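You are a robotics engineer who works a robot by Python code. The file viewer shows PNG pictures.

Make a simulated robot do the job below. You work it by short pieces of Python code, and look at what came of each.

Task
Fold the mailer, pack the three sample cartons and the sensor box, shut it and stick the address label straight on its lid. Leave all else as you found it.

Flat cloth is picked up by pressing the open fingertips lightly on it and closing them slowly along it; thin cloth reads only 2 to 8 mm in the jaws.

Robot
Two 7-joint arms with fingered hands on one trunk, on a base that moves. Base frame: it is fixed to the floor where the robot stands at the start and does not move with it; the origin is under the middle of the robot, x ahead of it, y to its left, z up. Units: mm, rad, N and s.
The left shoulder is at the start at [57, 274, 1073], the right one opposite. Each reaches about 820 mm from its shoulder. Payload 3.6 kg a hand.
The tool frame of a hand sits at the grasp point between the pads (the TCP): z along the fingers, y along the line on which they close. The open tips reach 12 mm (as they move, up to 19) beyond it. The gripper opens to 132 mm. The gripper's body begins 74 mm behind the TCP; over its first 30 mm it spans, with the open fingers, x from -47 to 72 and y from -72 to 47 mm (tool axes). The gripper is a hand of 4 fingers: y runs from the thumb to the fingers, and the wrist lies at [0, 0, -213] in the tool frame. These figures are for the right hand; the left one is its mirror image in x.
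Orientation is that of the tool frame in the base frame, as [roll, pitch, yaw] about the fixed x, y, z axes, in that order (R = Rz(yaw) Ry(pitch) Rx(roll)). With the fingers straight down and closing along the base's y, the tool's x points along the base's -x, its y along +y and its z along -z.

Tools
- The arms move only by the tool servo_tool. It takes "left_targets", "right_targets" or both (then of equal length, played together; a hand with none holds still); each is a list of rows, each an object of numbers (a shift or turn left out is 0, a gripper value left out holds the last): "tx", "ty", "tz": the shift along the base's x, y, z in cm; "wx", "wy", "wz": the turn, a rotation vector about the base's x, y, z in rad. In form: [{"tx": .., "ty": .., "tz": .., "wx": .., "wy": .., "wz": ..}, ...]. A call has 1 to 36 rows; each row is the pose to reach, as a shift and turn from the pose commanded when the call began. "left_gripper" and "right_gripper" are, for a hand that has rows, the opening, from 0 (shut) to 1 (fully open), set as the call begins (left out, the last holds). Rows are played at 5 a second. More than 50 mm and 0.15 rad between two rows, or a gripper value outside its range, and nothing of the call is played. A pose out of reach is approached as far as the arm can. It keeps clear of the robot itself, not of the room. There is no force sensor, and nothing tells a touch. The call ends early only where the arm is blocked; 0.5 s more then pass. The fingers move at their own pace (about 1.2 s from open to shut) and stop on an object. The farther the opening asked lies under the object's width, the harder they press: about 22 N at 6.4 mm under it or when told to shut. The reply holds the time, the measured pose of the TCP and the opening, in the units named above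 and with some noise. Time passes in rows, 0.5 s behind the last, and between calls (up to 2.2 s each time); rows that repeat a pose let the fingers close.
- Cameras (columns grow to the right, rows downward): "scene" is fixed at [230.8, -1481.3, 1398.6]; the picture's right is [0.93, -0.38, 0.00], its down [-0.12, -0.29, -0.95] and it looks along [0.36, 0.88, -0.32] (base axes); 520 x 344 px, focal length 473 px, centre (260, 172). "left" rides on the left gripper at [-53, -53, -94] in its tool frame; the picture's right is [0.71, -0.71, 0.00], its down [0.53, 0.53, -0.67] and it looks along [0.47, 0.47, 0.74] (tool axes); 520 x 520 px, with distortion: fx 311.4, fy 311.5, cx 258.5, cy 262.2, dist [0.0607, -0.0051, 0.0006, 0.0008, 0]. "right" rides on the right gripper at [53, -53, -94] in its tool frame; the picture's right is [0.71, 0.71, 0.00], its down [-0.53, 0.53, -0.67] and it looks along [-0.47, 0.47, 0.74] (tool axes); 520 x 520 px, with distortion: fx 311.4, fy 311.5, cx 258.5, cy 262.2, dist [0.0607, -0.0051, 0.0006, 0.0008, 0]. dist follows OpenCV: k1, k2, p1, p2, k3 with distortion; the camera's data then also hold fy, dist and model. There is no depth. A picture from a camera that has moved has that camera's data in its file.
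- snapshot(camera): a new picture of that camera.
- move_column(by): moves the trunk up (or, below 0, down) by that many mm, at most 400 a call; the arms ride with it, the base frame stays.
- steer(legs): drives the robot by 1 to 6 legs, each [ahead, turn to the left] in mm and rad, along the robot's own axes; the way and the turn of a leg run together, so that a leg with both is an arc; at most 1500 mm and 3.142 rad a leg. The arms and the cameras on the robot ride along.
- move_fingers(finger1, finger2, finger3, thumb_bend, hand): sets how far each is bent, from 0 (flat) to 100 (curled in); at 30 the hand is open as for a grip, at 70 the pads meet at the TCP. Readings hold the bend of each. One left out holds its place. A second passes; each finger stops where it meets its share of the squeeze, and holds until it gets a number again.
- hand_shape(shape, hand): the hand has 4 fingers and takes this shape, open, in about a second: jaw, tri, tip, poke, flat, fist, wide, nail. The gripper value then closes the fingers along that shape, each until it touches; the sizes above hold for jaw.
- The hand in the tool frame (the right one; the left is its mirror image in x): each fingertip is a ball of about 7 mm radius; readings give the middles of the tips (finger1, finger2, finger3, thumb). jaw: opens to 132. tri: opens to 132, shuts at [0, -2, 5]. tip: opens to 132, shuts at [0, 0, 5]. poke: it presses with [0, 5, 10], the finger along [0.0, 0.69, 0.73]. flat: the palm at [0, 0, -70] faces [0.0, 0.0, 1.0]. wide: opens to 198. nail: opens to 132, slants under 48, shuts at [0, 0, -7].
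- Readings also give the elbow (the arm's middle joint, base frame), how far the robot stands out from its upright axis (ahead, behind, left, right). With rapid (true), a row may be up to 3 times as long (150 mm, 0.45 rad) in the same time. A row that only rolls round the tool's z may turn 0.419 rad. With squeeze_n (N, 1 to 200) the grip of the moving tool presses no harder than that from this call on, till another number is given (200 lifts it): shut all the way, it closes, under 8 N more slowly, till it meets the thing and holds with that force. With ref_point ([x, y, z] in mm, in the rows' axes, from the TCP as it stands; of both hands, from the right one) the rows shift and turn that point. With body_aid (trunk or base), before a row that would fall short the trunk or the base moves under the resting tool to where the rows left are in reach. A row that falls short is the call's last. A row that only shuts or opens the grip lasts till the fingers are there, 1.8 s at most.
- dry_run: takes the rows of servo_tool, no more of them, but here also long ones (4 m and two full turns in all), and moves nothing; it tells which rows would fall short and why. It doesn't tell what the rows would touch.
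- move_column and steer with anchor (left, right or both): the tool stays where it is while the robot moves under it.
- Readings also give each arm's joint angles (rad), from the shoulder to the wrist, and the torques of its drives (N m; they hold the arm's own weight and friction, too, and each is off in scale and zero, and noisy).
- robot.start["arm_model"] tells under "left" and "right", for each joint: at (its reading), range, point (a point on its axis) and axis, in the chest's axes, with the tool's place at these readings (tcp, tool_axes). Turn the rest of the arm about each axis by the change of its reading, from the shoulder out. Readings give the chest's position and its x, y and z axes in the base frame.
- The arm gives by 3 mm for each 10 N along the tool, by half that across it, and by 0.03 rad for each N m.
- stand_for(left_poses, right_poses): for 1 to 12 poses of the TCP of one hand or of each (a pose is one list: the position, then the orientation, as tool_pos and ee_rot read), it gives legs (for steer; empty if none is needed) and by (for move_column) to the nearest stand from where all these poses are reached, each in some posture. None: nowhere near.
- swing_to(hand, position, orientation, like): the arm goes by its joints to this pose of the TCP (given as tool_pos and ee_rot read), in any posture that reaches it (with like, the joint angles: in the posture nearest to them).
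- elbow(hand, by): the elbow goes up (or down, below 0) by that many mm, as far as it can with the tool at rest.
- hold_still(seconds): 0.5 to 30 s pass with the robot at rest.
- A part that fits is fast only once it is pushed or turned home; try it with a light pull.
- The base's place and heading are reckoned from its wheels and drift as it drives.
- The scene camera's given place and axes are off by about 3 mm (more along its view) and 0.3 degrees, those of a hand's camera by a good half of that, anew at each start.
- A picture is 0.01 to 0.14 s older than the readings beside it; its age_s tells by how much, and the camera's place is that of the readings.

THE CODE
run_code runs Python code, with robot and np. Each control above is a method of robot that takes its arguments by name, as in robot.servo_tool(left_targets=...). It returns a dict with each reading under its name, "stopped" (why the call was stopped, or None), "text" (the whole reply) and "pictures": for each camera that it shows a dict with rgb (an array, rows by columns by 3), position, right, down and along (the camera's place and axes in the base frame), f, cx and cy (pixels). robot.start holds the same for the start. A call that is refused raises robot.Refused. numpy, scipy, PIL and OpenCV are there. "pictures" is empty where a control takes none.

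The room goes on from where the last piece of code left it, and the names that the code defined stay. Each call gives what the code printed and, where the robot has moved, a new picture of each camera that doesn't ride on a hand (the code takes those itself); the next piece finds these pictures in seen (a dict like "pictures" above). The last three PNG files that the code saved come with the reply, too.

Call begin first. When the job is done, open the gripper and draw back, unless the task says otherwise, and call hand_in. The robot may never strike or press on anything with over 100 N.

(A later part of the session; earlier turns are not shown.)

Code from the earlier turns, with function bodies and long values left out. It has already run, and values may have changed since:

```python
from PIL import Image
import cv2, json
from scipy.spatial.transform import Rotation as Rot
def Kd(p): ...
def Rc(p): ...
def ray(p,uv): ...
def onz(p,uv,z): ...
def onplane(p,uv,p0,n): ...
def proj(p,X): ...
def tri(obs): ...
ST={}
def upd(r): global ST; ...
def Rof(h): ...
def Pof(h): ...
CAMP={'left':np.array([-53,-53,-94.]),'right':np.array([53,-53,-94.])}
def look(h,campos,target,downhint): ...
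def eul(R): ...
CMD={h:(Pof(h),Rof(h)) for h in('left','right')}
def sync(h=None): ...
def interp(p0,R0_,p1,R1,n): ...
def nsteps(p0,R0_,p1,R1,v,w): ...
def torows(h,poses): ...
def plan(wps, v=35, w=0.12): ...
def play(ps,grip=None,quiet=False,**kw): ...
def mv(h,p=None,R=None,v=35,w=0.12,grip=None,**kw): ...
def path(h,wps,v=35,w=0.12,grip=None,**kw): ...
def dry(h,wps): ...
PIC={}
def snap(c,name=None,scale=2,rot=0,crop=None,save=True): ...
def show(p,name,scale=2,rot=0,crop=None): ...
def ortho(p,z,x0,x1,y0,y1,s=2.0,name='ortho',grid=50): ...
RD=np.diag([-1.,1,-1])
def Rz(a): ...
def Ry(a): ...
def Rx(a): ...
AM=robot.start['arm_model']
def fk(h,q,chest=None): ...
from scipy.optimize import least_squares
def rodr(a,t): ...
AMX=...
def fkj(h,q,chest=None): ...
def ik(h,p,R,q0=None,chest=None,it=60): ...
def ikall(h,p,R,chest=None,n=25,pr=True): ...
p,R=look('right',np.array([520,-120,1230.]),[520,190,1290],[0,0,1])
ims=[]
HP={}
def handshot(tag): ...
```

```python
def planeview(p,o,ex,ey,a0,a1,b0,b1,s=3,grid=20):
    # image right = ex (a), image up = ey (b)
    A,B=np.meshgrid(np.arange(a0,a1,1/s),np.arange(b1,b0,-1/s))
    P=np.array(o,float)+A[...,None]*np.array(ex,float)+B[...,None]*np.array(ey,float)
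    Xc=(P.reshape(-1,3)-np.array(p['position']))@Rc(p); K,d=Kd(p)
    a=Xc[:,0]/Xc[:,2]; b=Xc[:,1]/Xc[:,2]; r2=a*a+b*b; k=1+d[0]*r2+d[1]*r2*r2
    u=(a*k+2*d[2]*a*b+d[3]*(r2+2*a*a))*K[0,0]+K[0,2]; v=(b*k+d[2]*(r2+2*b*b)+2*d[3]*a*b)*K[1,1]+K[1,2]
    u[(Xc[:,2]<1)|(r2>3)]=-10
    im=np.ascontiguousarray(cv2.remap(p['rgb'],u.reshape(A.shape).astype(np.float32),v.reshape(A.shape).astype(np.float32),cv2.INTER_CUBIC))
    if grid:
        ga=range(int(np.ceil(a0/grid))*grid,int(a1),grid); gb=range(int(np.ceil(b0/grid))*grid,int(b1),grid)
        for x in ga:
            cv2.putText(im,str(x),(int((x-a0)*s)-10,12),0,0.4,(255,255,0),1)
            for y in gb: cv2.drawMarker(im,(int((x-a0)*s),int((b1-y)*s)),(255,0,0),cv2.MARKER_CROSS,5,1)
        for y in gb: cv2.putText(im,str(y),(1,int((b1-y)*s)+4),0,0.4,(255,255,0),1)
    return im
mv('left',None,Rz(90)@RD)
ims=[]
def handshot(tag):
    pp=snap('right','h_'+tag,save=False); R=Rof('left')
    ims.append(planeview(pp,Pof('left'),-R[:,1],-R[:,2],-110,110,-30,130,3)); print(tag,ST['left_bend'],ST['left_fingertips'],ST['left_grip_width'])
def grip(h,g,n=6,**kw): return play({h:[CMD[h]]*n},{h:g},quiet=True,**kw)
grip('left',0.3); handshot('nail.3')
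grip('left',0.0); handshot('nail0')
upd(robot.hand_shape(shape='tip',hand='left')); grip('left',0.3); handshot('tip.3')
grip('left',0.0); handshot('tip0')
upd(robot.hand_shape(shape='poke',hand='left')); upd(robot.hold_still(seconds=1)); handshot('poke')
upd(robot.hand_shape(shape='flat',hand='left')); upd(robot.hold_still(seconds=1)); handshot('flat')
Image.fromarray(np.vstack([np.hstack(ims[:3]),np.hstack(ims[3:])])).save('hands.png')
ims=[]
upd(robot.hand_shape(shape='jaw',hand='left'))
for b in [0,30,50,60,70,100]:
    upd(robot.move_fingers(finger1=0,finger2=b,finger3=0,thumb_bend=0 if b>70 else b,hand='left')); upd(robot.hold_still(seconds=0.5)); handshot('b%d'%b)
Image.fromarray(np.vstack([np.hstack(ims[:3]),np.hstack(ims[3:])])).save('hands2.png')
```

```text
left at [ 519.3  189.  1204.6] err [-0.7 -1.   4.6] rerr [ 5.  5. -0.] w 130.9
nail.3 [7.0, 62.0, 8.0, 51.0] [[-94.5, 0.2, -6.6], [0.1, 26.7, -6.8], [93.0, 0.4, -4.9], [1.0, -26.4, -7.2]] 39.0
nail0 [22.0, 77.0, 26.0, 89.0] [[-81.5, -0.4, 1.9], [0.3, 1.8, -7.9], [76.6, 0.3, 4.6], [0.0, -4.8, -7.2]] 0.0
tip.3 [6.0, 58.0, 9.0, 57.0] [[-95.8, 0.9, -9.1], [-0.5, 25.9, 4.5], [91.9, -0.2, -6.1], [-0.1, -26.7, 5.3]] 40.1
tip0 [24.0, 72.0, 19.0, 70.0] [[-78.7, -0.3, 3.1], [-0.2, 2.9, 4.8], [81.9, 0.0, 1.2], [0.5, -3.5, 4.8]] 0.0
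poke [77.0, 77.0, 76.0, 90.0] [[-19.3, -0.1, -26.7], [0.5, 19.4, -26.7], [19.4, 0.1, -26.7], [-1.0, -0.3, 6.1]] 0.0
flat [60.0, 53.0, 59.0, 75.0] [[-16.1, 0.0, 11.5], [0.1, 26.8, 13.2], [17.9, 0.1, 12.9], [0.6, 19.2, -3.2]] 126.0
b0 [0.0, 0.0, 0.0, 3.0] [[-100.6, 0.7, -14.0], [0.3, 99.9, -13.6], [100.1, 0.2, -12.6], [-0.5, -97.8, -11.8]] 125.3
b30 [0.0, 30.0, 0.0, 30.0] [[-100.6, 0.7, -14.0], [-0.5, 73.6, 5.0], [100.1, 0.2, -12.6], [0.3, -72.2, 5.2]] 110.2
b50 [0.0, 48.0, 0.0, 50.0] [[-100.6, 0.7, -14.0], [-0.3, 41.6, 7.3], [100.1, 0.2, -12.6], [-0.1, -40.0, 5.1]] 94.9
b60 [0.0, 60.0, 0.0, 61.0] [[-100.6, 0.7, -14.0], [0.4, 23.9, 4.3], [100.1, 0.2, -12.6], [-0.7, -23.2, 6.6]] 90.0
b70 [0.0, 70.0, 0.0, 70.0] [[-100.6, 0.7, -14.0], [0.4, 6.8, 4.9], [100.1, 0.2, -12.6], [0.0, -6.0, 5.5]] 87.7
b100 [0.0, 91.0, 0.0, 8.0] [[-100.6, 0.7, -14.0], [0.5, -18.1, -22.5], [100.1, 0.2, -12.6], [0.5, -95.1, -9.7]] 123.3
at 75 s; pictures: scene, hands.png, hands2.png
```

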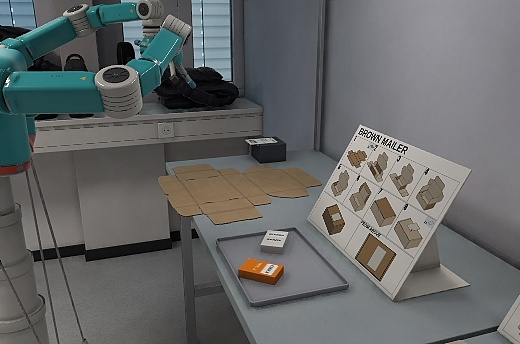

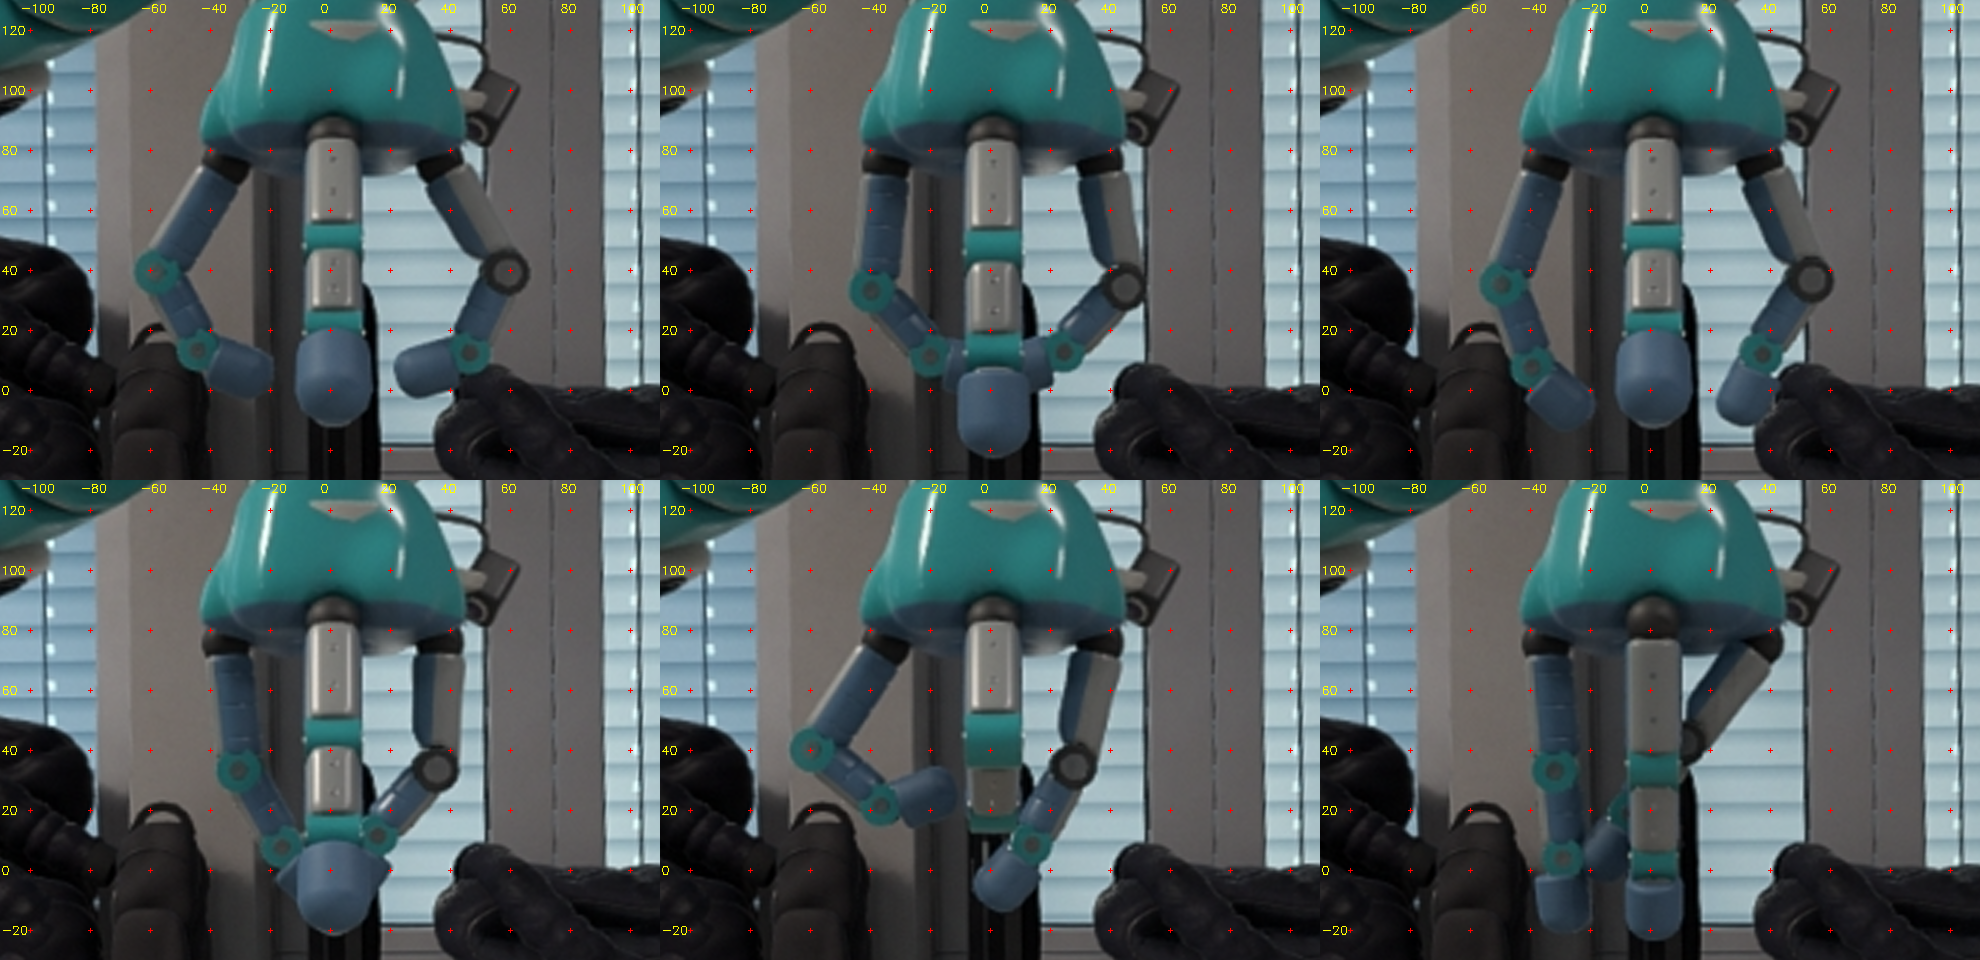

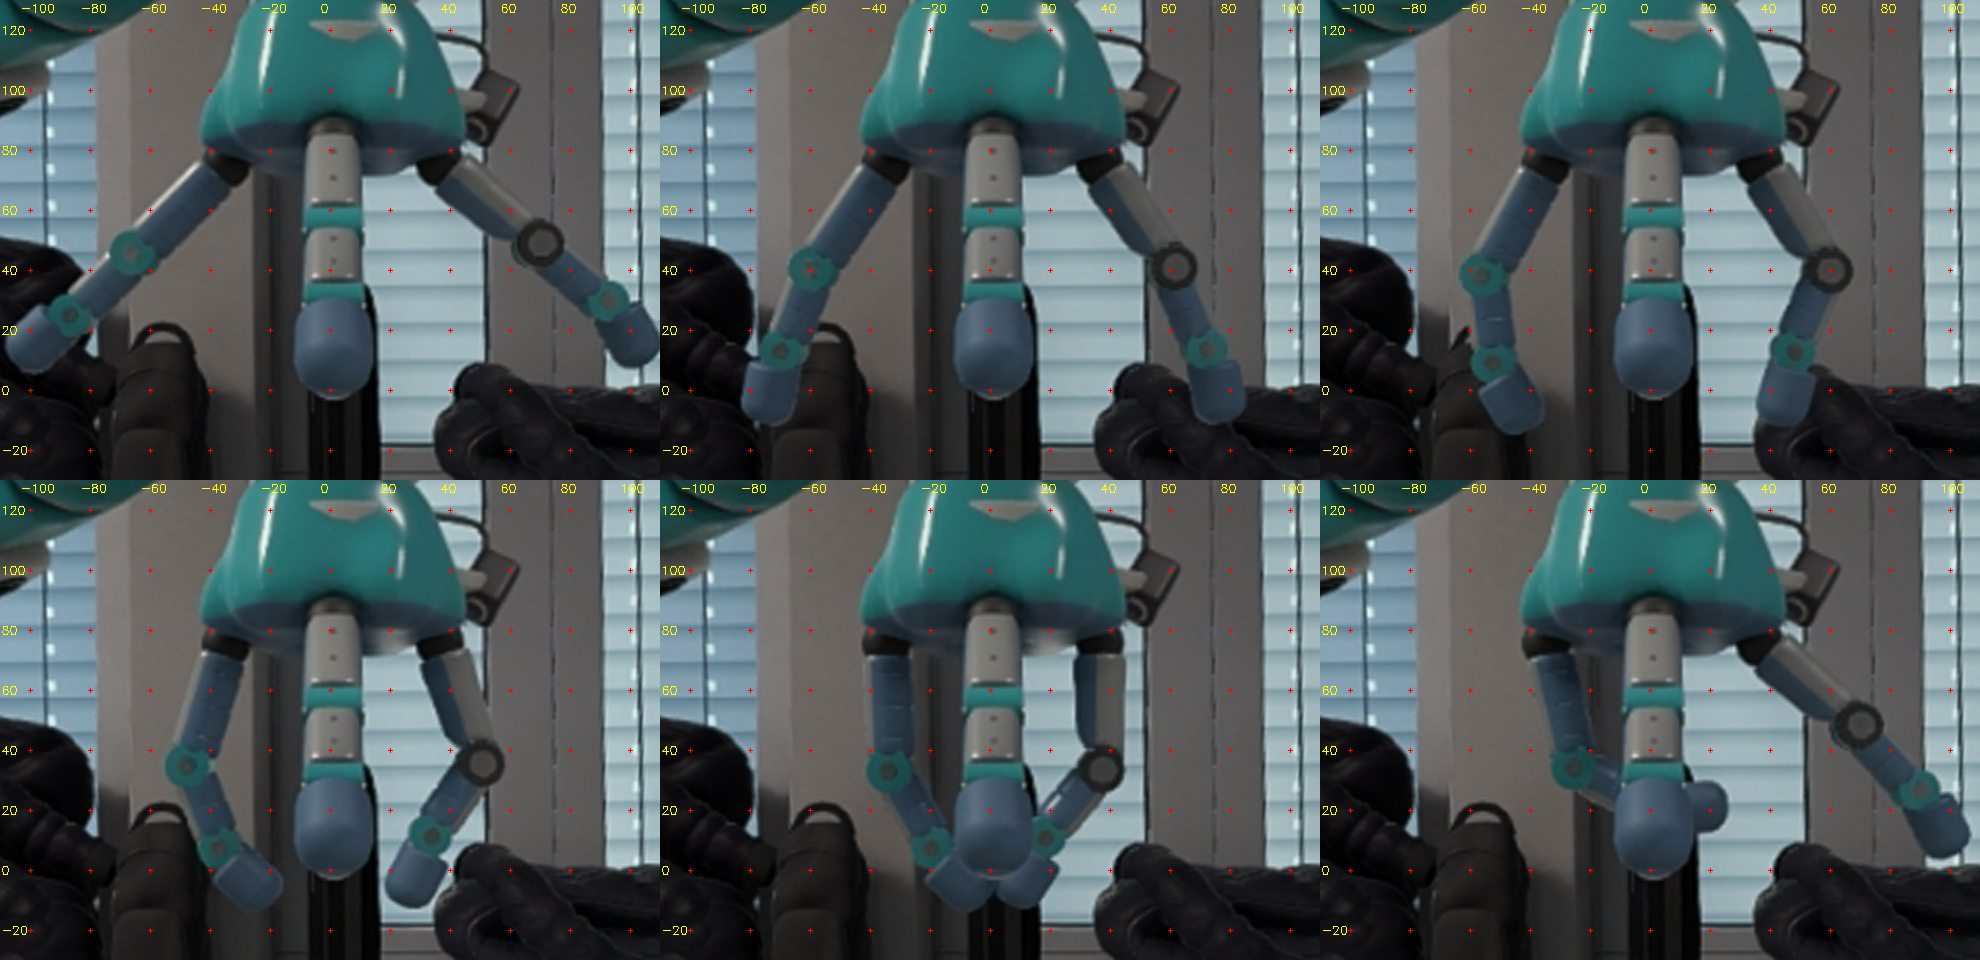

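```python
def resync(n=4):
    acc={h:([],[]) for h in CMD}
    for i in range(n):
        upd(robot.hold_still(seconds=0.5))
        for h in CMD: acc[h][0].append(Pof(h)); acc[h][1].append(Rof(h))
    for h in CMD:
        p=np.mean(acc[h][0],0); R=Rot.from_matrix(np.array(acc[h][1])).mean().as_matrix()
        print(h,'shift',p-CMD[h][0],'sd',np.std(acc[h][0],0)); CMD[h]=(p,R)
def fing(h,b,wait=0):
    r=upd(robot.move_fingers(finger1=b[0],finger2=b[1],finger3=b[2],thumb_bend=b[3],hand=h))
    if wait: r=upd(robot.hold_still(seconds=wait))
    return r
def shape(h,s,wait=0):
    r=upd(robot.hand_shape(shape=s,hand=h))
    if wait: r=upd(robot.hold_still(seconds=wait))
    return r
def tips(h): return Pof(h)+np.array(ST[h+'_fingertips'])@Rof(h).T
shape('left','wide')
play(plan({'left':[([450,240,1200],Rz(45)@RD)],'right':[([450,-240,1200],Rz(-20)@RD)]}))
r=upd(robot.steer(legs=[[0,-0.357],[160,0],[0,0.355]])); print(r['text'])
resync()
```

```text
left at [ 449.3  238.9 1203.1] err [-0.7 -1.1  3.1] rerr [ 2. -4.  3.] w 196.7
right at [ 451.1 -239.5 1203.6] err [1.1 0.5 3.6] rerr [ 0. -1. -4.] w 195.9
time_s: 83.6
left_tool_pos: [593.0, 180.8, 1204.0]
left_ee_rot: [3.141, 0.005, -2.346]
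left_grip_width: 196.6
left_shape: wide
left_bend: [0.0, 0.0, 0.0, 5.0]
left_fingertips: [[-103.4, 0.0, -18.5], [0.5, 102.5, -16.5], [104.1, 0.4, -17.0], [-0.4, -103.9, -17.7]]
left_joint angles: [1.817, 1.134, -1.354, 1.709, -1.175, 1.686, 0.195]
left_joint torques: [10.44, 1.39, 5.09, -1.19, -0.17, -0.01, 0.12]
left_elbow: [406.6, 398.9, 1372.7]
right_tool_pos: [597.6, -296.6, 1204.1]
right_ee_rot: [3.138, 0.005, 2.8]
right_grip_width: 195.9
right_shape: wide
right_bend: [0.0, 0.0, 0.0, 2.0]
right_fingertips: [[104.2, 0.5, -17.9], [0.0, 104.2, -18.6], [-104.1, 0.4, -17.9], [-1.1, -105.3, -18.7]]
right_joint angles: [1.71, 1.107, -1.203, 1.7, -1.237, 1.763, 2.923]
right_joint torques: [12.43, 3.65, 5.33, -1.26, 0.0, -0.03, 0.12]
right_elbow: [422.0, -522.5, 1353.3]
trunk travel left (down, up): [-507.0, 169.0]
robot x, y, heading: [145.0, -61.6, 0.009]
stands out: [559.0, 261.0, 529.0, 526.0]
chest position: [148.9, -62.7, 1229.7]
chest axes: [[0.9999, 0.0067, -0.0097], [-0.0067, 1.0, -0.0001], [0.0097, 0.0001, 1.0]]
left shift [141.7 -60.2   3.7] sd [0.2 0.7 0.5]
right shift [147.8 -56.7   4. ] sd [0.2 0.  0. ]
at 86 s; pictures: scene
```

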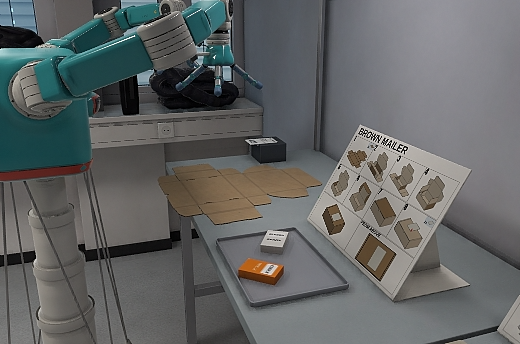

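```python
CAL={'left':[],'right':[]}
def calshot(h):
    upd(robot.hold_still(seconds=0.5))
    p=snap(h,'cal',save=False); CAL[h].append((p,Pof(h),Rof(h)))
def lookdown(h,cam,az,tilt=0):
    # camera at cam, looking toward azimuth az (deg), tool tilted by 'tilt' (deg; + = camera looks more steeply down)
    yaw=az-45 if h=='right' else az-135
    a=np.radians(az); axis=np.array([-np.sin(a),np.cos(a),0])
    R=Rot.from_rotvec(axis*np.radians(tilt)).as_matrix()@Rz(yaw)@RD
    return np.array(cam,float)-R@CAMP[h],R
mv('left',[560,260,1220],Rz(45)@RD)
for cam,az,t in [([620,-300,1200],70,0),([640,-260,1130],90,0),([700,-280,1180],120,0),([560,-250,1170],50,-10),([640,-300,1100],90,-20)]:
    p,R=lookdown('right',cam,az,t); mv('right',p,R); calshot('right')
mv('right',[560,-380,1220],Rz(45)@RD)
for cam,az,t in [([700,160,1180],-120,0),([640,150,1130],-90,0),([620,190,1200],-70,0),([560,140,1170],-50,-10),([640,190,1100],-90,-20)]:
    p,R=lookdown('left',cam,az+360,t); mv('left',p,R); calshot('left')
ims=[ortho(c[0],852,470,830,-280,160,1.0,grid=0) for h in CAL for c in CAL[h]]
Image.fromarray(np.vstack([np.hstack(ims[:5]),np.hstack(ims[5:])])).save('ortho.png')
```

```text
left at [ 560.6  258.2 1221. ] err [ 0.6 -1.8  1. ] rerr [ 5. -2.  1.] w 196.2
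right at [ 643.1 -230.  1104. ] err [-0.6 -1.9 -0.7] rerr [-1.  1.  2.] w 195.9
right at [ 636.9 -183.7 1033.8] err [-0.8  0.6 -0.9] rerr [-3. -3.  1.] w 195.9
right at [ 659.5 -216.  1084. ] err [-0.6 -0.4 -0.7] rerr [1. 3. 2.] w 195.9
right at [ 617.1 -179.8 1088.2] err [ 0.3 -1.1 -1.1] rerr [ 1. -3. -2.] w 195.9
right at [ 637.  -197.7 1034.3] err [-0.7 -1.4 -2.1] rerr [ 3. -2. -1.] w 195.9
right at [ 559.8 -381.5 1218.8] err [-0.2 -1.5 -1.2] rerr [1. 3. 2.] w 195.9
left at [ 660.1   96.6 1086.8] err [-0.9  1.  -0.4] rerr [ 3. -2.  5.] w 195.7
left at [ 639.1   75.7 1036.8] err [ 0.7  0.9 -0.4] rerr [ 4.  3. -3.] w 195.7
left at [ 642.5  119.  1107.8] err [-1.8  0.2  0.6] rerr [-1.  2. -1.] w 195.7
left at [ 616.7   70.1 1091. ] err [-0.1  0.2 -0.7] rerr [-4.  2. -1.] w 195.7
left at [ 639.7   87.9 1039.5] err [1.3 0.3 1. ] rerr [ 2. -4. -5.] w 195.7
at 110 s; pictures: scene
```

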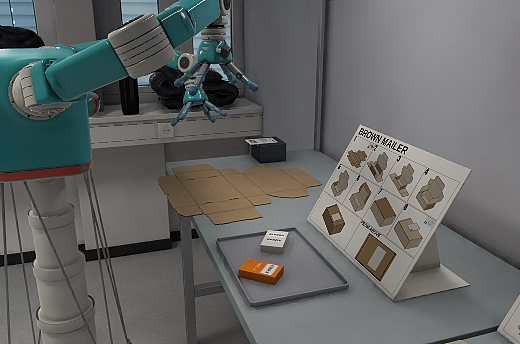

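```python
print([i.shape for i in ims])
Image.fromarray(np.vstack([np.hstack(ims[:3]),np.hstack(ims[3:6])])).save('o1.png')
Image.fromarray(np.vstack([np.hstack(ims[6:8]),np.hstack(ims[8:])])).save('o2.png')
```

```text
[(360, 440, 3), (360, 440, 3), (360, 440, 3), (360, 440, 3), (360, 440, 3), (360, 440, 3), (360, 440, 3), (360, 440, 3), (360, 440, 3), (360, 440, 3)]
at 110 s; pictures: o1.png, o2.png
```

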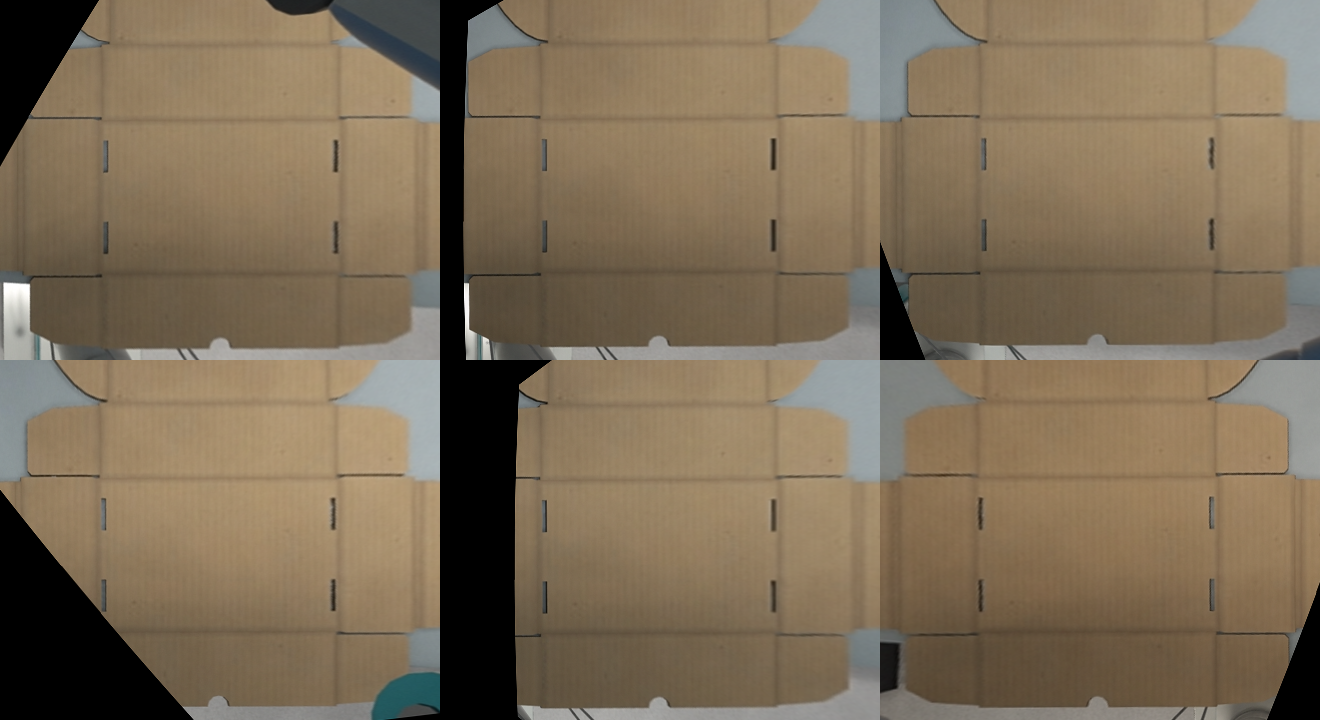

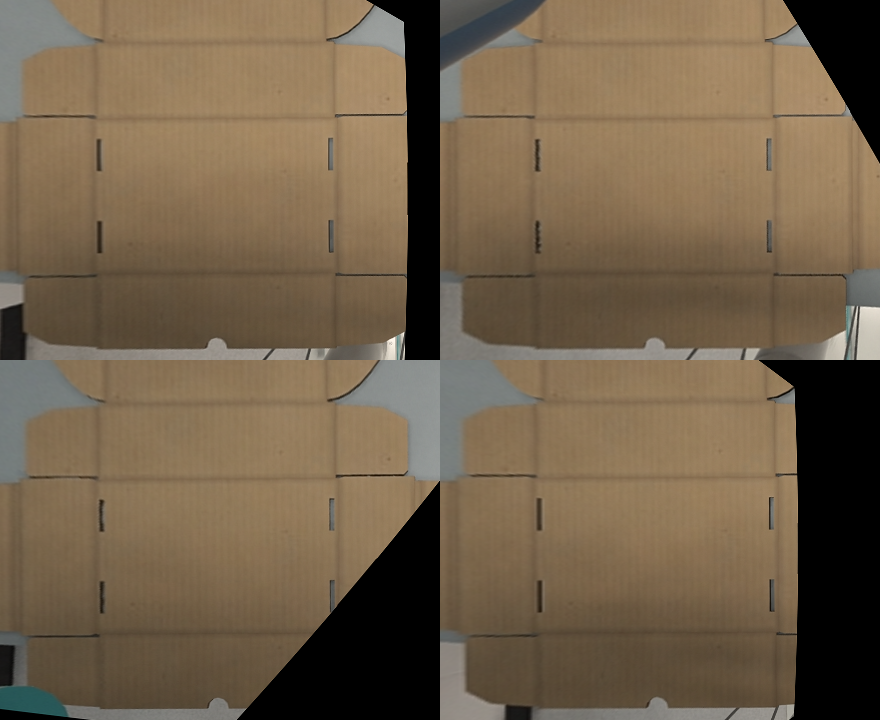

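```python
def brown(im):
    f=im.astype(np.float32); b=(f[...,0]-f[...,2]); 
    return b
X0,X1,Y0,Y1,SS=440,1060,-380,270,2
def toxy(c,r): return np.array([X1-r/SS,Y1-c/SS])
def torc(x,y): return (Y1-y)*SS,(X1-x)*SS
views=[(h,c) for h in CAL for c in CAL[h]]
orts=[ortho(c[0],852,X0,X1,Y0,Y1,SS,name='tmp',grid=0) for h,c in views]
import os; os.remove('tmp.png')
feats={'s1':(675,56),'s2':(593,56),'s3':(675,-173),'s4':(593,-173),'notch':(488,-59),'n1':(788,60),'n2':(788,-175),'e1':(775,128),'e2':(775,-246),'f1':(495,128),'f2':(495,-246),'t1':(1000,45),'t2':(1000,-160),'d1':(910,118),'d2':(910,-232),'k1':(940,50),'k2':(940,-165)}
def patch(b,x,y,hw):
    c,r=torc(x,y);c=int(round(c));r=int(round(r)); return b[r-hw:r+hw+1,c-hw:c+hw+1]
def norm_b(im):
    b=brown(im); ref=cv2.dilate(cv2.GaussianBlur(b,(0,0),3),np.ones((61,61))); 
    return np.clip(b/np.maximum(ref,20)/0.8,0,1).astype(np.float32)
bs=[norm_b(o) for o in orts]; valid=[(o.sum(-1)>0).astype(np.float32) for o in orts]
obs=[]
for k,(x,y) in feats.items():
    ok=[i for i in range(10) if patch(valid[i],x,y,62).min()>0]
    if len(ok)<2: continue
    ref=min(ok,key=lambda i:np.linalg.norm(views[i][1][0]['position'][:2]-[x,y])/(views[i][1][0]['position'][2]-852))
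    T=patch(bs[ref],x,y,44)
    for i in ok:
        m=cv2.matchTemplate(patch(bs[i],x,y,60),T,cv2.TM_CCOEFF_NORMED); _,mx,_,(c,r)=cv2.minMaxLoc(m)
        if mx>0.8 and 0<c<32 and 0<r<32:
            dc=0.5*(m[r,c-1]-m[r,c+1])/(m[r,c-1]-2*m[r,c]+m[r,c+1]); dr=0.5*(m[r-1,c]-m[r+1,c])/(m[r-1,c]-2*m[r,c]+m[r+1,c])
            P=np.array([x-(r+dr-16)/SS,y-(c+dc-16)/SS,852]); obs.append((i,k,proj(views[i][1][0],P)[0]))
print(len(obs),[sum(o[1]==k for o in obs) for k in feats])
keys=[k for k in feats if sum(o[1]==k for o in obs)>=2]; obs=[o for o in obs if o[1] in keys]
def corr(p,c):
    q=dict(p); R=Rc(p); q['position']=np.array(p['position'])+R@c[:3]; R2=R@Rot.from_rotvec(c[3:]/1000).as_matrix()
    q['right'],q['down'],q['along']=R2.T; return q
def res(x):
    C={'left':x[:6],'right':x[6:12]}; z=x[12]; V=x[13:73].reshape(10,6); F=x[73:].reshape(-1,2)
    ps=[corr(corr(c[0],C[h]),V[i]) for i,(h,c) in enumerate(views)]
    r=[(proj(ps[i],[*F[keys.index(k)],z])[0]-uv)/0.4 for i,k,uv in obs]
    return np.r_[np.ravel(r),x[:12]/np.tile([1.7,1.7,1.7,3,3,3],2),(V/np.array([.7,.7,.7,2,2,2])).ravel()]
x0=np.r_[np.zeros(12),852,np.zeros(60),np.ravel([feats[k] for k in keys])]
sol=least_squares(res,x0,loss='soft_l1')
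x=sol.x; print('rms',np.sqrt(np.mean(res(x)[:2*len(obs)]**2))*0.4,'L',x[:6],'R',x[6:12],'z',x[12]); print(x[13:73].reshape(10,6))
cov=np.linalg.inv(sol.jac.T@sol.jac); print(np.sqrt(np.diag(cov))[:13])
```

```text
97 [9, 8, 9, 8, 8, 8, 8, 7, 6, 3, 1, 3, 3, 4, 4, 4, 4]
rms 0.1732070029981137 L [-1.1 -0.4 -1.1 -0.1 -0.   0.2] R [ 1.1 -0.7  1.9  1.1  0.1  2.3] z 852.7373337778502
[[-0.1 -0.2 -0.1  1.7  0.5 -0. ]
 [-0.  -0.   0.2 -0.2 -0.7  0.4]
 [-0.2  0.3 -1.4 -0.8 -1.1 -0.7]
 [-0.1 -0.2  0.3  0.2  0.3 -0.5]
 [ 0.2  0.2  0.1 -0.6  0.9  0.9]
 [ 0.8  0.   0.5 -0.1  0.8 -0.2]
 [-0.3  0.  -0.   0.5 -0.2  0.2]
 [ 0.3 -0.3 -0.4  1.1  0.7 -0.9]
 [-0.4  0.  -0.3 -0.8 -1.2  0.8]
 [-0.1  0.   0.5 -0.1 -0.1  1. ]]
[1.  1.2 1.4 1.6 2.  1.8 0.9 1.2 1.5 1.6 1.9 1.8 1.8]
at 110 s; pictures: none, as the robot has not moved
```

```python
CC={'left':x[:6].copy(),'right':x[6:12].copy()}; ZT=x[12]; V=x[13:73].reshape(10,6)
pcs=[corr(corr(c[0],CC[h]),V[i]) for i,(h,c) in enumerate(views)]
def snap(c,name=None,scale=2,rot=180,crop=None,save=True):
    r=upd(robot.snapshot(camera=c)); p=r['pictures'][c]
    if c in CC: p=corr(p,CC[c])
    name=name or c; PIC[name]=p
    if save: show(p,name,scale,rot if c!='scene' else 0,crop)
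    return p
os_=[ortho(p,ZT,460,1030,-360,240,3,name='o1',grid=0).astype(np.float32) for p in pcs]
st=np.array(os_); m=(st.sum(-1)>0)
st[~m]=np.nan
import warnings; warnings.simplefilter('ignore')
med=np.nan_to_num(np.nanmedian(st,0)).astype(np.uint8)
im=np.ascontiguousarray(med)
for gx in range(500,1030,50):
    cv2.putText(im,str(gx),(2,int((1030-gx)*3)-2),0,0.45,(255,0,0),1)
    for gy in range(-350,240,50): cv2.drawMarker(im,(int((240-gy)*3),int((1030-gx)*3)),(255,0,0),cv2.MARKER_CROSS,7,1)
for gy in range(-350,240,50): cv2.putText(im,str(gy),(int((240-gy)*3)-14,12),0,0.45,(255,0,0),1)
Image.fromarray(im).save('o1.png')
```

```text
at 110 s; pictures: o1.png
```

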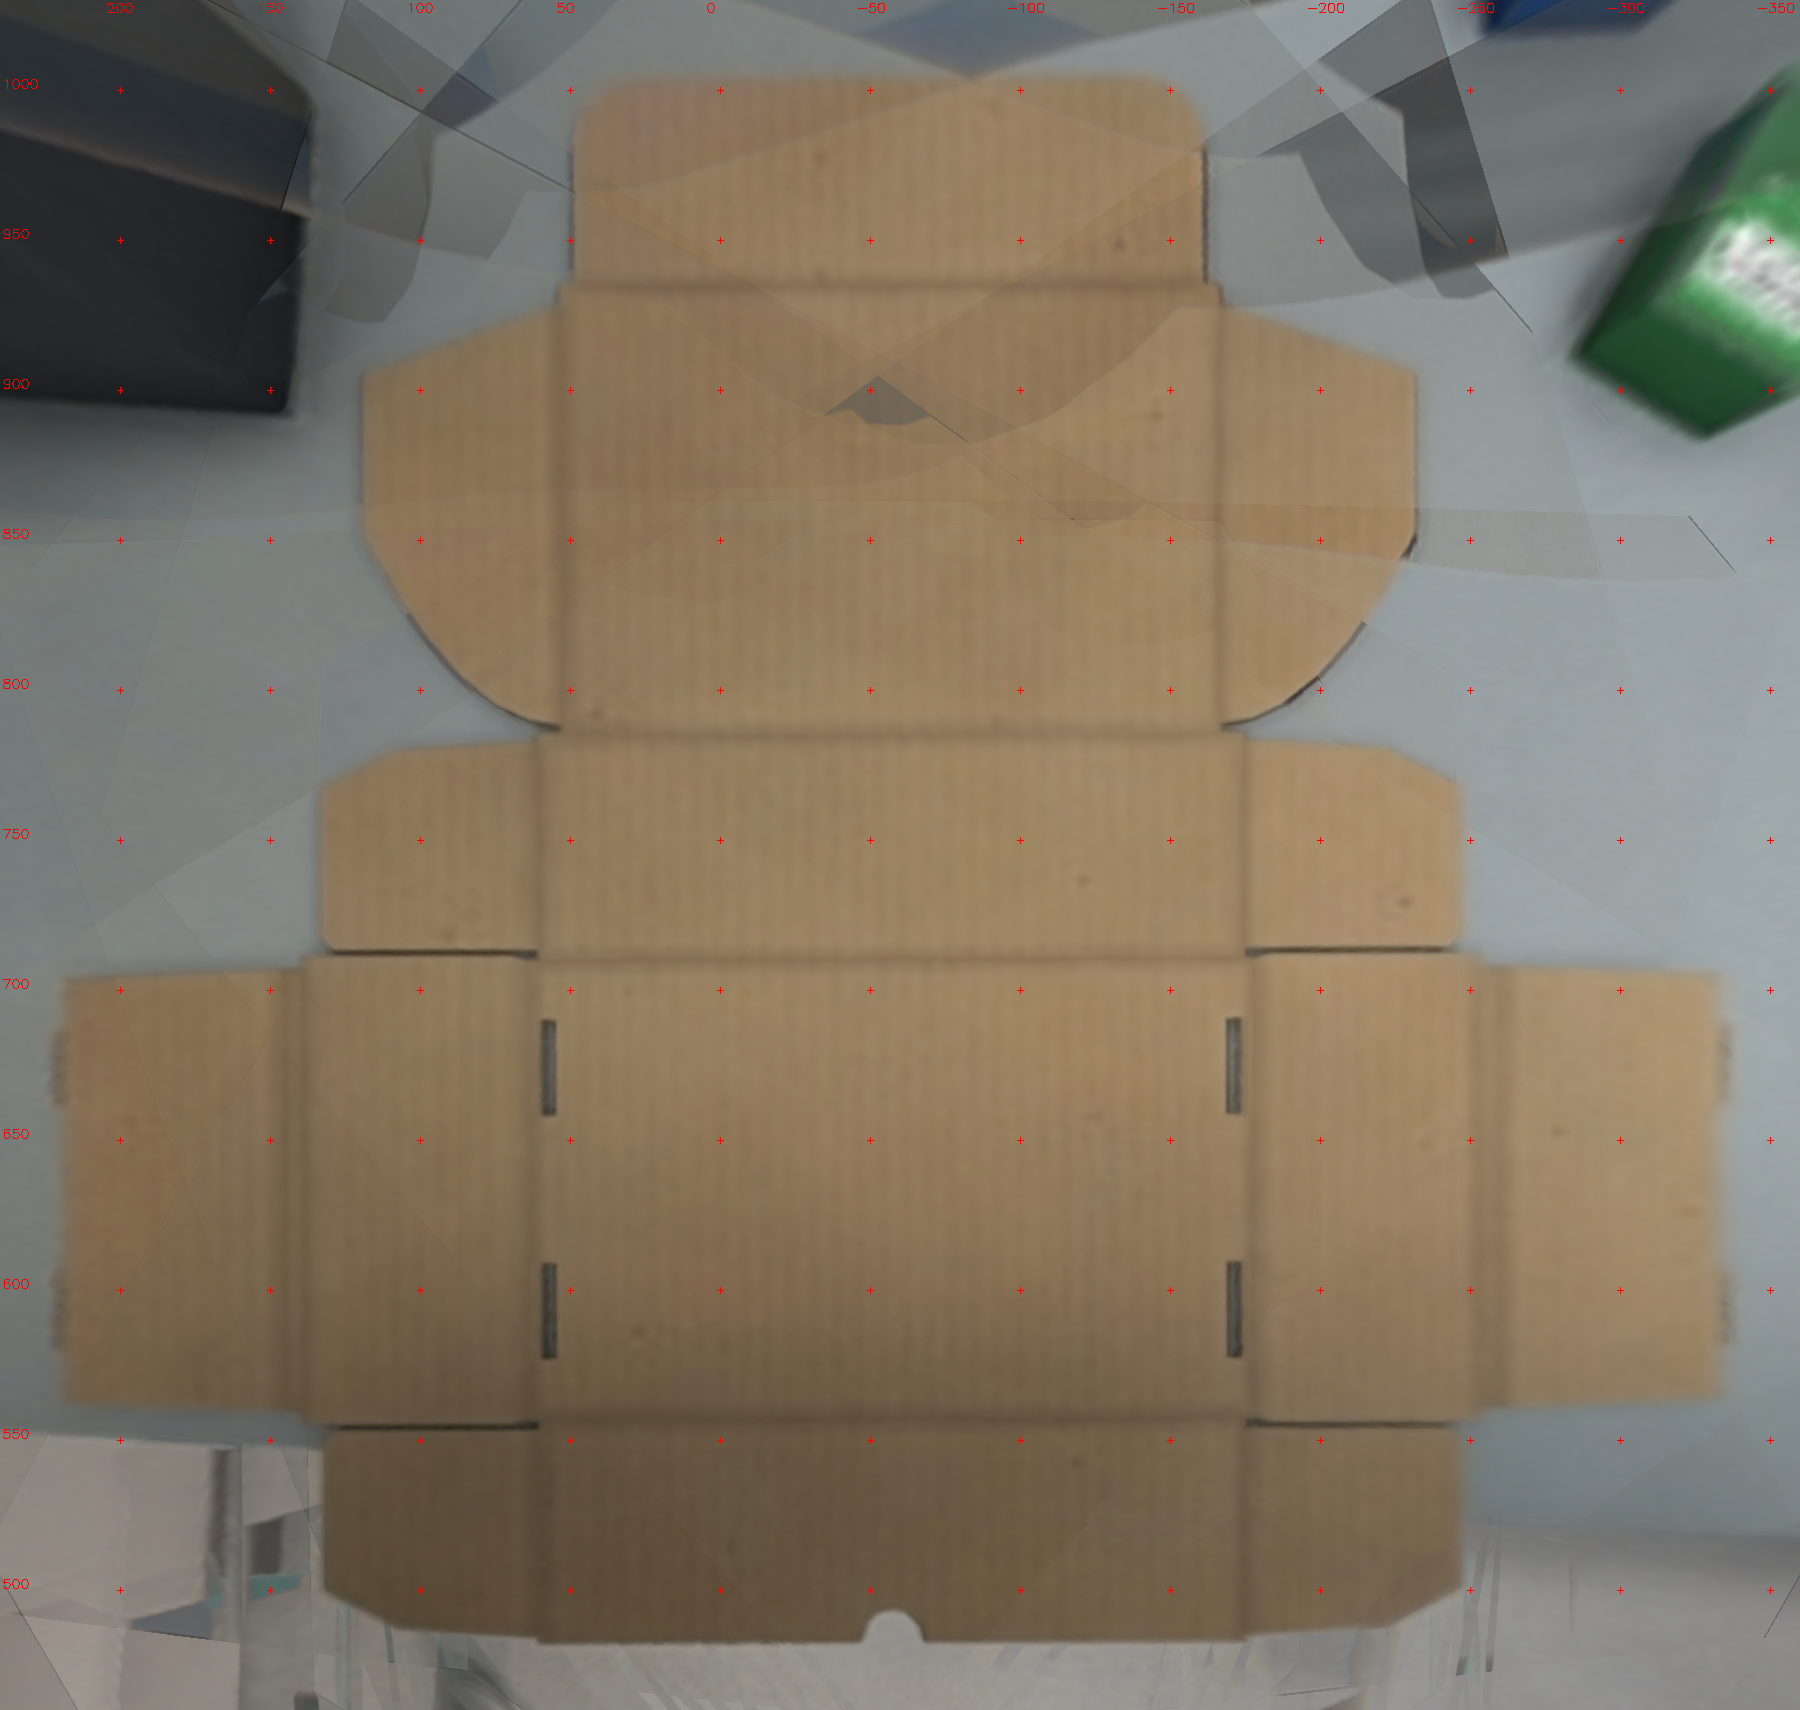

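```python
# mailer model: local u (ahead), v (left), w up; top surface w=0
HU=76.7;HV=120.5;EV=117.7;TH=2.6
def mir(P,s): return [(u,v*s) for u,v in P]
PAN={'base':(None,None,None,[(-HU,-HV),(HU,-HV),(HU,HV),(-HU,HV)]),
 'F':('base',(-HU,0),(0,1),[(-HU,-EV),(-HU,EV),(-HU-74,EV),(-HU-74,10),(-HU-66,7),(-HU-63.5,0),(-HU-66,-7),(-HU-74,-10),(-HU-74,-EV)]),
 'B':('base',(HU,0),(0,-1),[(HU,-EV),(HU+75,-EV),(HU+75,EV),(HU,EV)]),
 'lid':('B',(HU+75,0),(0,-1),[(151.7,-110.3),(301,-110.3),(301,110.3),(151.7,110.3)]),
 'tuck':('lid',(301,0),(0,-1),[(301,-105.3),(355,-105.3),(366,-100.5),(371.7,-89),(371.7,89),(366,100.5),(355,105.3),(301,105.3)])}
for s,n in((1,'L'),(-1,'R')):
    PAN['eF'+n]=('F',(0,s*EV),(s,0),mir([(-79.7,EV),(-79.7,185),(-84,190),(-133,190),(-146,166),(-149,EV)],s))
    PAN['eB'+n]=('B',(0,s*EV),(s,0),mir([(80.5,EV),(80.5,185),(85,190),(134,190),(147,166),(150,EV)],s))
    PAN['o'+n]=('base',(0,s*HV),(s,0),mir([(-77.8,HV),(77.8,HV),(77.8,196.3),(-77.8,196.3)],s))
    PAN['s'+n]=('o'+n,(0,s*196.3),(s,0),mir([(-74,196.3),(74,196.3),(74,203.8),(-74,203.8)],s))
    PAN['i'+n]=('s'+n,(0,s*203.8),(s,0),mir([(-73.7,203.8),(73.7,203.8),(71,275.8),(55,275.8),(53,280),(29,280),(27,275.8),(-27,275.8),(-29,280),(-53,280),(-55,275.8),(-71,275.8)],s))
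    PAN['d'+n]=('lid',(0,s*110.3),(s,0),mir([(155,110.3),(161,130),(176,148),(196,163),(219,175.8),(272,175.8),(294,110.3)],s))
M=dict(x=633.3,y=-57.3,z=ZT,yaw=0.15,pitch=0.,roll=0.); M.update({k:0. for k in PAN if k!='base'})
def MR(m=None):
    m=m or M; return Rz(m['yaw'])@Ry(m['pitch'])@Rx(m['roll'])
def W(u,v,w,m=None):
    m=m or M; return np.array([m['x'],m['y'],m['z']])+MR(m)@np.array([u,v,w],float)
def LOC(P,m=None):
    m=m or M; return (np.array(P)-[m['x'],m['y'],m['z']])@MR(m)
def frames(m=None):
    m=m or M; T={'base':(MR(m),np.array([m['x'],m['y'],m['z']],float))}
    for k,(par,hp,ax,poly) in PAN.items():
        if par is None: continue
        R,t=T[par]; c=np.array([hp[0],hp[1],-TH/2]); Ri=rodr(np.array([ax[0],ax[1],0.]),np.radians(m[k]))
        T[k]=(R@Ri,R@(c-Ri@c)+t)
    return T
def PT(k,u,v,w=0,m=None):
    R,t=frames(m)[k]; return R@np.array([u,v,w],float)+t
def polys(m=None,w=0):
    T=frames(m); return {k:np.array([[u,v,w] for u,v in PAN[k][3]])@T[k][0].T+T[k][1] for k in PAN}
def overlay(p,name,m=None,scale=2.5,rot=None,crop=None,extra=None,only=None,save=True):
    if rot is None: rot=180 if 'dist' in p and p.get('dist') is not None else 0
    im=np.ascontiguousarray(np.array(Image.fromarray(p['rgb']).resize((int(p['rgb'].shape[1]*scale),int(p['rgb'].shape[0]*scale)),Image.LANCZOS)))
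    L=[P for k,P in polys(m,-TH/2).items() if only is None or k in only]+(extra or [])
    for P in L:
        for a,b in zip(P,np.roll(P,-1,0)):
            Q=a+(b-a)*np.linspace(0,1,max(2,int(np.linalg.norm(b-a)/4)))[:,None]
            Xc=(Q-p['position'])@Rc(p); Q=Q[(Xc[:,2]>10)&(np.hypot(Xc[:,0],Xc[:,1])<1.6*Xc[:,2])]
            if len(Q):
                for uv in (proj(p,Q)+0.5)*scale-0.5: cv2.circle(im,(int(round(uv[0])),int(round(uv[1]))),1,(0,255,0),-1)
    I=Image.fromarray(im)
    if rot: I=I.rotate(rot)
    if crop: I=I.crop([int(c*scale) for c in crop])
    if save: I.save(name+'.png')
    return np.array(I)
# hand model
FB={0:[(67,-46),(88,-25),(100,-13)],15:[(64,-43),(80,-18),(88,-3)],30:[(60,-40),(70,-12),(73,5)],40:[(58,-39),(61,-10),(57,5)],50:[(57,-38),(52,-9),(40,5)],60:[(48,-35),(37,-8),(24,5)],70:[(34,-33),(20,-7),(7,5)],80:[(30,-33),(9,-13),(-7,-6)],90:[(26,-34),(0,-20),(-16,-21)],100:[(22,-35),(-6,-27),(-16,-38)],'c':[(60,-40),(36,-21),(19,-27)],'pk':[(27,-35),(13,-9),(0,6)]}
def fjoints(b):
    if isinstance(b,str): return FB[b]
    ks=[0,15,30,40,50,60,70,80,90,100]; A=np.array([FB[k] for k in ks],float)
    return [tuple(np.interp(b,ks,A[:,j,i]) for i in range(2)) for j in range(3)]
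def fdir(h,i):
    s=1 if h=='right' else -1
    return np.array([[s,0,0],[0,1,0],[-s,0,0],[0,-1,0]][i],float)
def ftip(h,i,b):
    r,z=fjoints(b)[2]; return fdir(h,i)*r+[0,0,z]
def spheres(h,p,R,b,elbow=None):
    S=[];N=[]
    for i in range(4):
        J=[(35,-77)]+list(fjoints(b[i])); J=[fdir(h,i)*r+[0,0,z] for r,z in J]
        for j in range(3):
            n=(6,4,3)[j]
            for t in np.arange(1,n+1)/n: S.append([*(J[j]+(J[j+1]-J[j])*t),7.3 if (j==2 and t==1) else 8.3]); N.append('f%d.%d'%(i,j if not(j==2 and t==1) else 3))
    for a in range(0,360,45): S.append([30*np.cos(np.radians(a)),30*np.sin(np.radians(a)),-90,15]); N.append('palm')
    for z,r in((-104,33),(-125,35),(-150,35),(-175,42),(-213,56)): S.append([0,0,z,r]); N.append('wr%d'%z)
    s=1 if h=='right' else -1
    S.append([s*60,-60,-104,22]);N.append('cam'); S.append([s*38,-38,-104,8]);N.append('cam'); S.append([s*50,-50,-130,10]);N.append('cam')
    S=np.array(S); S[:,:3]=S[:,:3]@R.T+p
    if elbow is not None:
        w=p-213*R[:,2]; E=np.array([[*(w+(elbow-w)*t),45] for t in np.linspace(.15,1,8)]); S=np.vstack([S,E]); N+=['fore']*8
    return S,N
def pdist(k,T,X):
    R,t=T[k]; Q=(X-t)@R; poly=np.array(PAN[k][3],np.float32)
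    d2=np.array([max(0,-cv2.pointPolygonTest(poly,(float(q[0]),float(q[1])),True)) for q in Q])
    dz=np.maximum(0,np.abs(Q[:,2]+TH/2)-TH/2); return np.hypot(d2,dz)
ZTAB=ZT-TH
def edge_x(y): return 538.6+0.0588*y
def tdist(X):
    dx=np.maximum(0,edge_x(X[:,1])-X[:,0]); dy=np.maximum(0,X[:,1]-295); dz=X[:,2]-ZTAB
    o=np.hypot(dx,dy); return np.where(o>0,np.hypot(o,np.maximum(0,np.maximum(dz,-dz-60))),dz)
def clear(h,p,R,b,m=None,thr=6,other=None,elbow=None):
    S,N=spheres(h,np.array(p,float),R,b,elbow); T=frames(m); out=[]
    for k in list(PAN)+['table']:
        d=(tdist(S[:,:3]) if k=='table' else pdist(k,T,S[:,:3]))-S[:,3]
        i=d.argmin()
        if d[i]<thr: out.append('%s/%s %.0f'%(k,N[i],d[i]))
    if other is not None:
        S2,N2=other; D=np.linalg.norm(S[:,None,:3]-S2[None,:,:3],axis=-1)-S[:,None,3]-S2[None,:,3]
        i,j=np.unravel_index(D.argmin(),D.shape)
        if D[i,j]<40: out.append('HAND %s/%s %.0f'%(N[i],N2[j],D[i,j]))
    return out
def check(h,wps,b,ms=None,other=None,q0=None,thr=6):
    q=q0
    for i,(p,R) in enumerate(wps):
        q,e,P=ik(h,np.array(p,float),R,q); rg=AMX[h][3]
        print(i,np.array(p),'e%.0f'%e,np.round(q,1).tolist(),clear(h,p,R,b,ms[i] if ms else None,thr,other,P[3]))
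    return q
p=snap('left',save=False); overlay(p,'o1');
```

```text
at 110 s; pictures: o1.png
```

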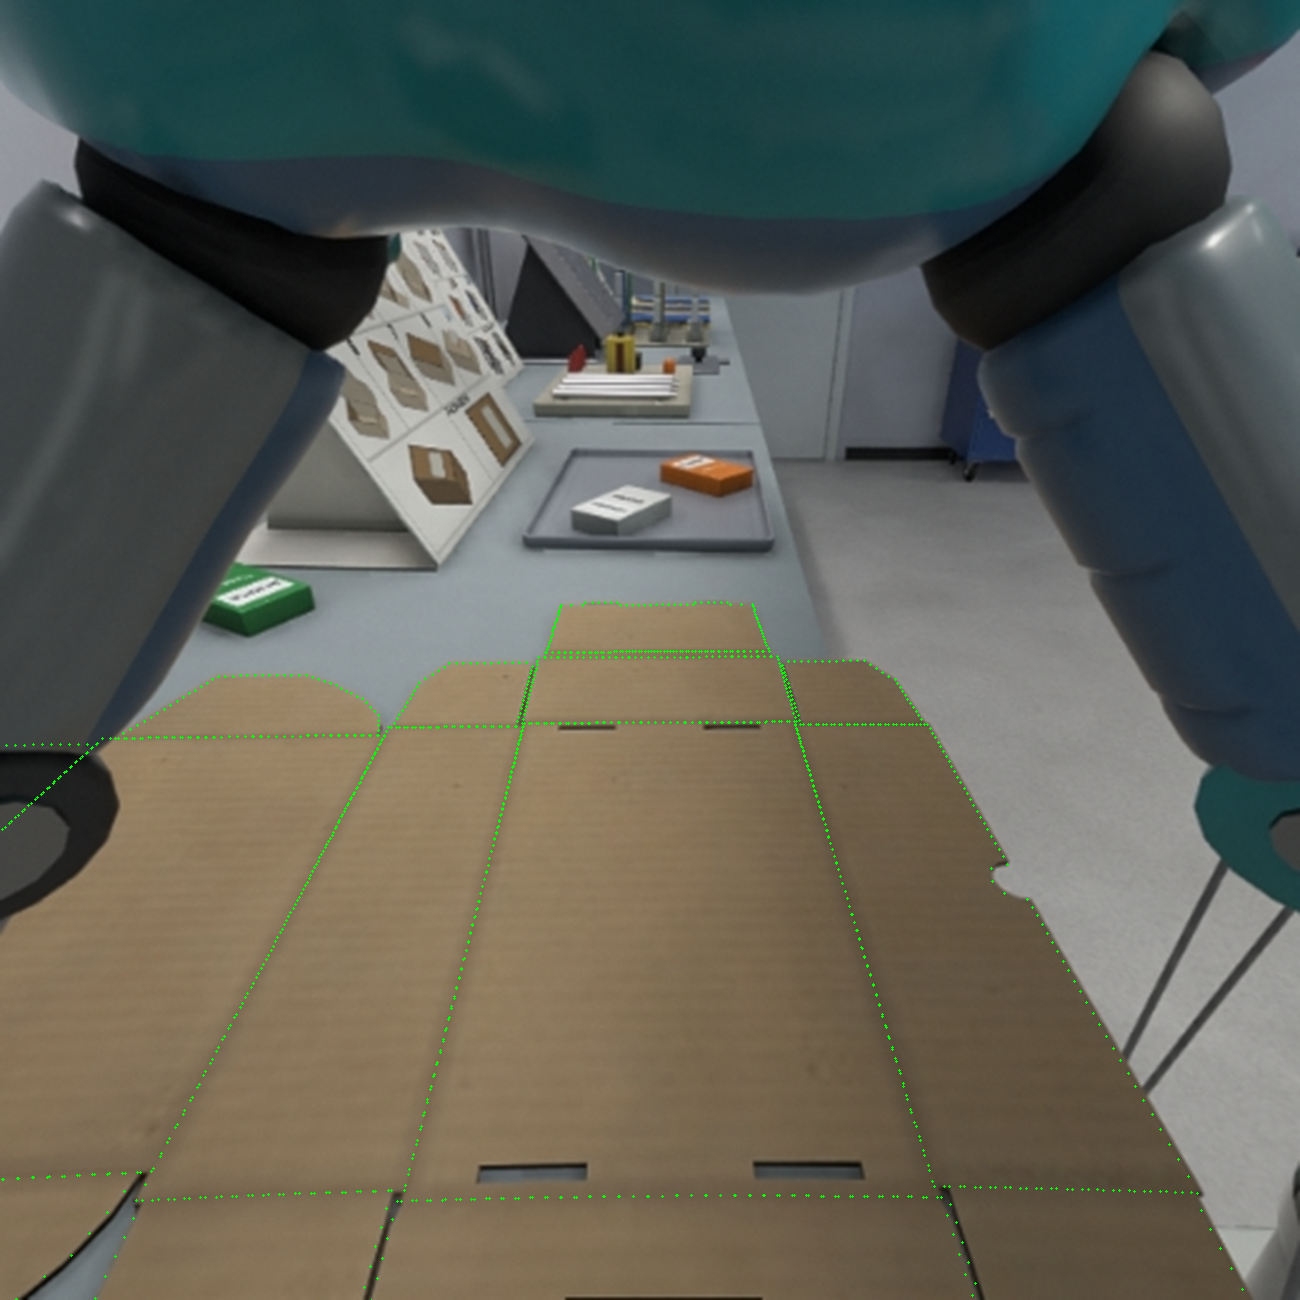

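```python
def tau(h,n=1):
    t=[np.array(ST[h+'_joint torques'])]
    for i in range(n-1): upd(robot.hold_still(seconds=0.5)); t.append(np.array(ST[h+'_joint torques']))
    return np.mean(t,0)
def force(h,t0,t=None):
    t=tau(h) if t is None else t
    J=fkj(h,ST[h+'_joint angles'])[3][:3]/1000
    return -np.linalg.lstsq(J.T,t-t0,rcond=None)[0]
RH=Rz(135)@RD
fing('left',[45]*4)
mv('left',W(30,30,60),RH)
mv('left',W(30,30,22),RH,v=15)
t0=tau('left',2); print(t0,ST['left_fingertips'])
for z in [18,16,14,13,12,11,10,9]:
    mv('left',W(30,30,z),quiet=True); print(z,Pof('left')-CMD['left'][0],force('left',t0),tips('left')[:,2]-ZT,ST['left_bend'],np.array(ST['left_fingertips'])[:,2])
snap('left');
```

```text
left at [664.  -28.2 910.4] err [ 0.8 -1.  -2.3] rerr [ 3.  1. -3.] w 66.4
left at [663.2 -27.1 874.5] err [-0.   0.1 -0.2] rerr [ 2. -3. -4.] w 53.6
[13.8  3.5  3.9 -0.4 -0.2  0.   0.1] [[-48.5, -0.9, 4.7], [-0.1, 47.9, 3.8], [49.2, 0.3, 4.7], [0.3, -48.7, 4.9]]
18 [-1.   0.3 -0.8] [-0.8  1.   1.1] [12.5 13.2 12.4 12.4] [45.0, 45.0, 45.0, 44.0] [4.7 3.8 4.7 4.9]
16 [-0.   0.4 -0.8] [-0.2  0.3  0.9] [10.4 11.2 10.5 10.4] [45.0, 45.0, 45.0, 44.0] [4.7 3.8 4.7 4.9]
14 [-0.  -0.1 -0.9] [-0.7  1.8  3.1] [8.3 9.1 8.4 8.3] [45.0, 45.0, 45.0, 44.0] [4.7 3.8 4.7 4.9]
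13 [-0.1 -0.2 -0. ] [0.2 0.3 2.8] [8.2 9.  8.3 8.2] [45.0, 45.0, 45.0, 45.0] [4.7 3.8 4.7 4.9]
12 [-0.1 -0.1  0.9] [-1.3  1.6  7.2] [8.1 9.  8.2 8. ] [45.0, 45.0, 45.0, 45.0] [4.7 3.8 4.7 4.9]
11 [-0.1 -0.1  1.9] [-0.9  1.8  7.6] [8.1 9.  8.2 8. ] [45.0, 45.0, 45.0, 45.0] [4.7 3.8 4.7 4.9]
10 [-0.1 -0.1  3.3] [-1.7  1.8 10.8] [7.6 7.  7.1 8.2] [45.0, 45.0, 45.0, 45.0] [5.7 6.4 6.2 4.9]
9 [ 0.3 -0.8  2.3] [-1.   2.  10.3] [6.3 6.1 5.6 6.3] [45.0, 45.0, 44.0, 45.0] [5.1 5.2 5.5 4.9]
at 119 s; pictures: scene, left.png
```

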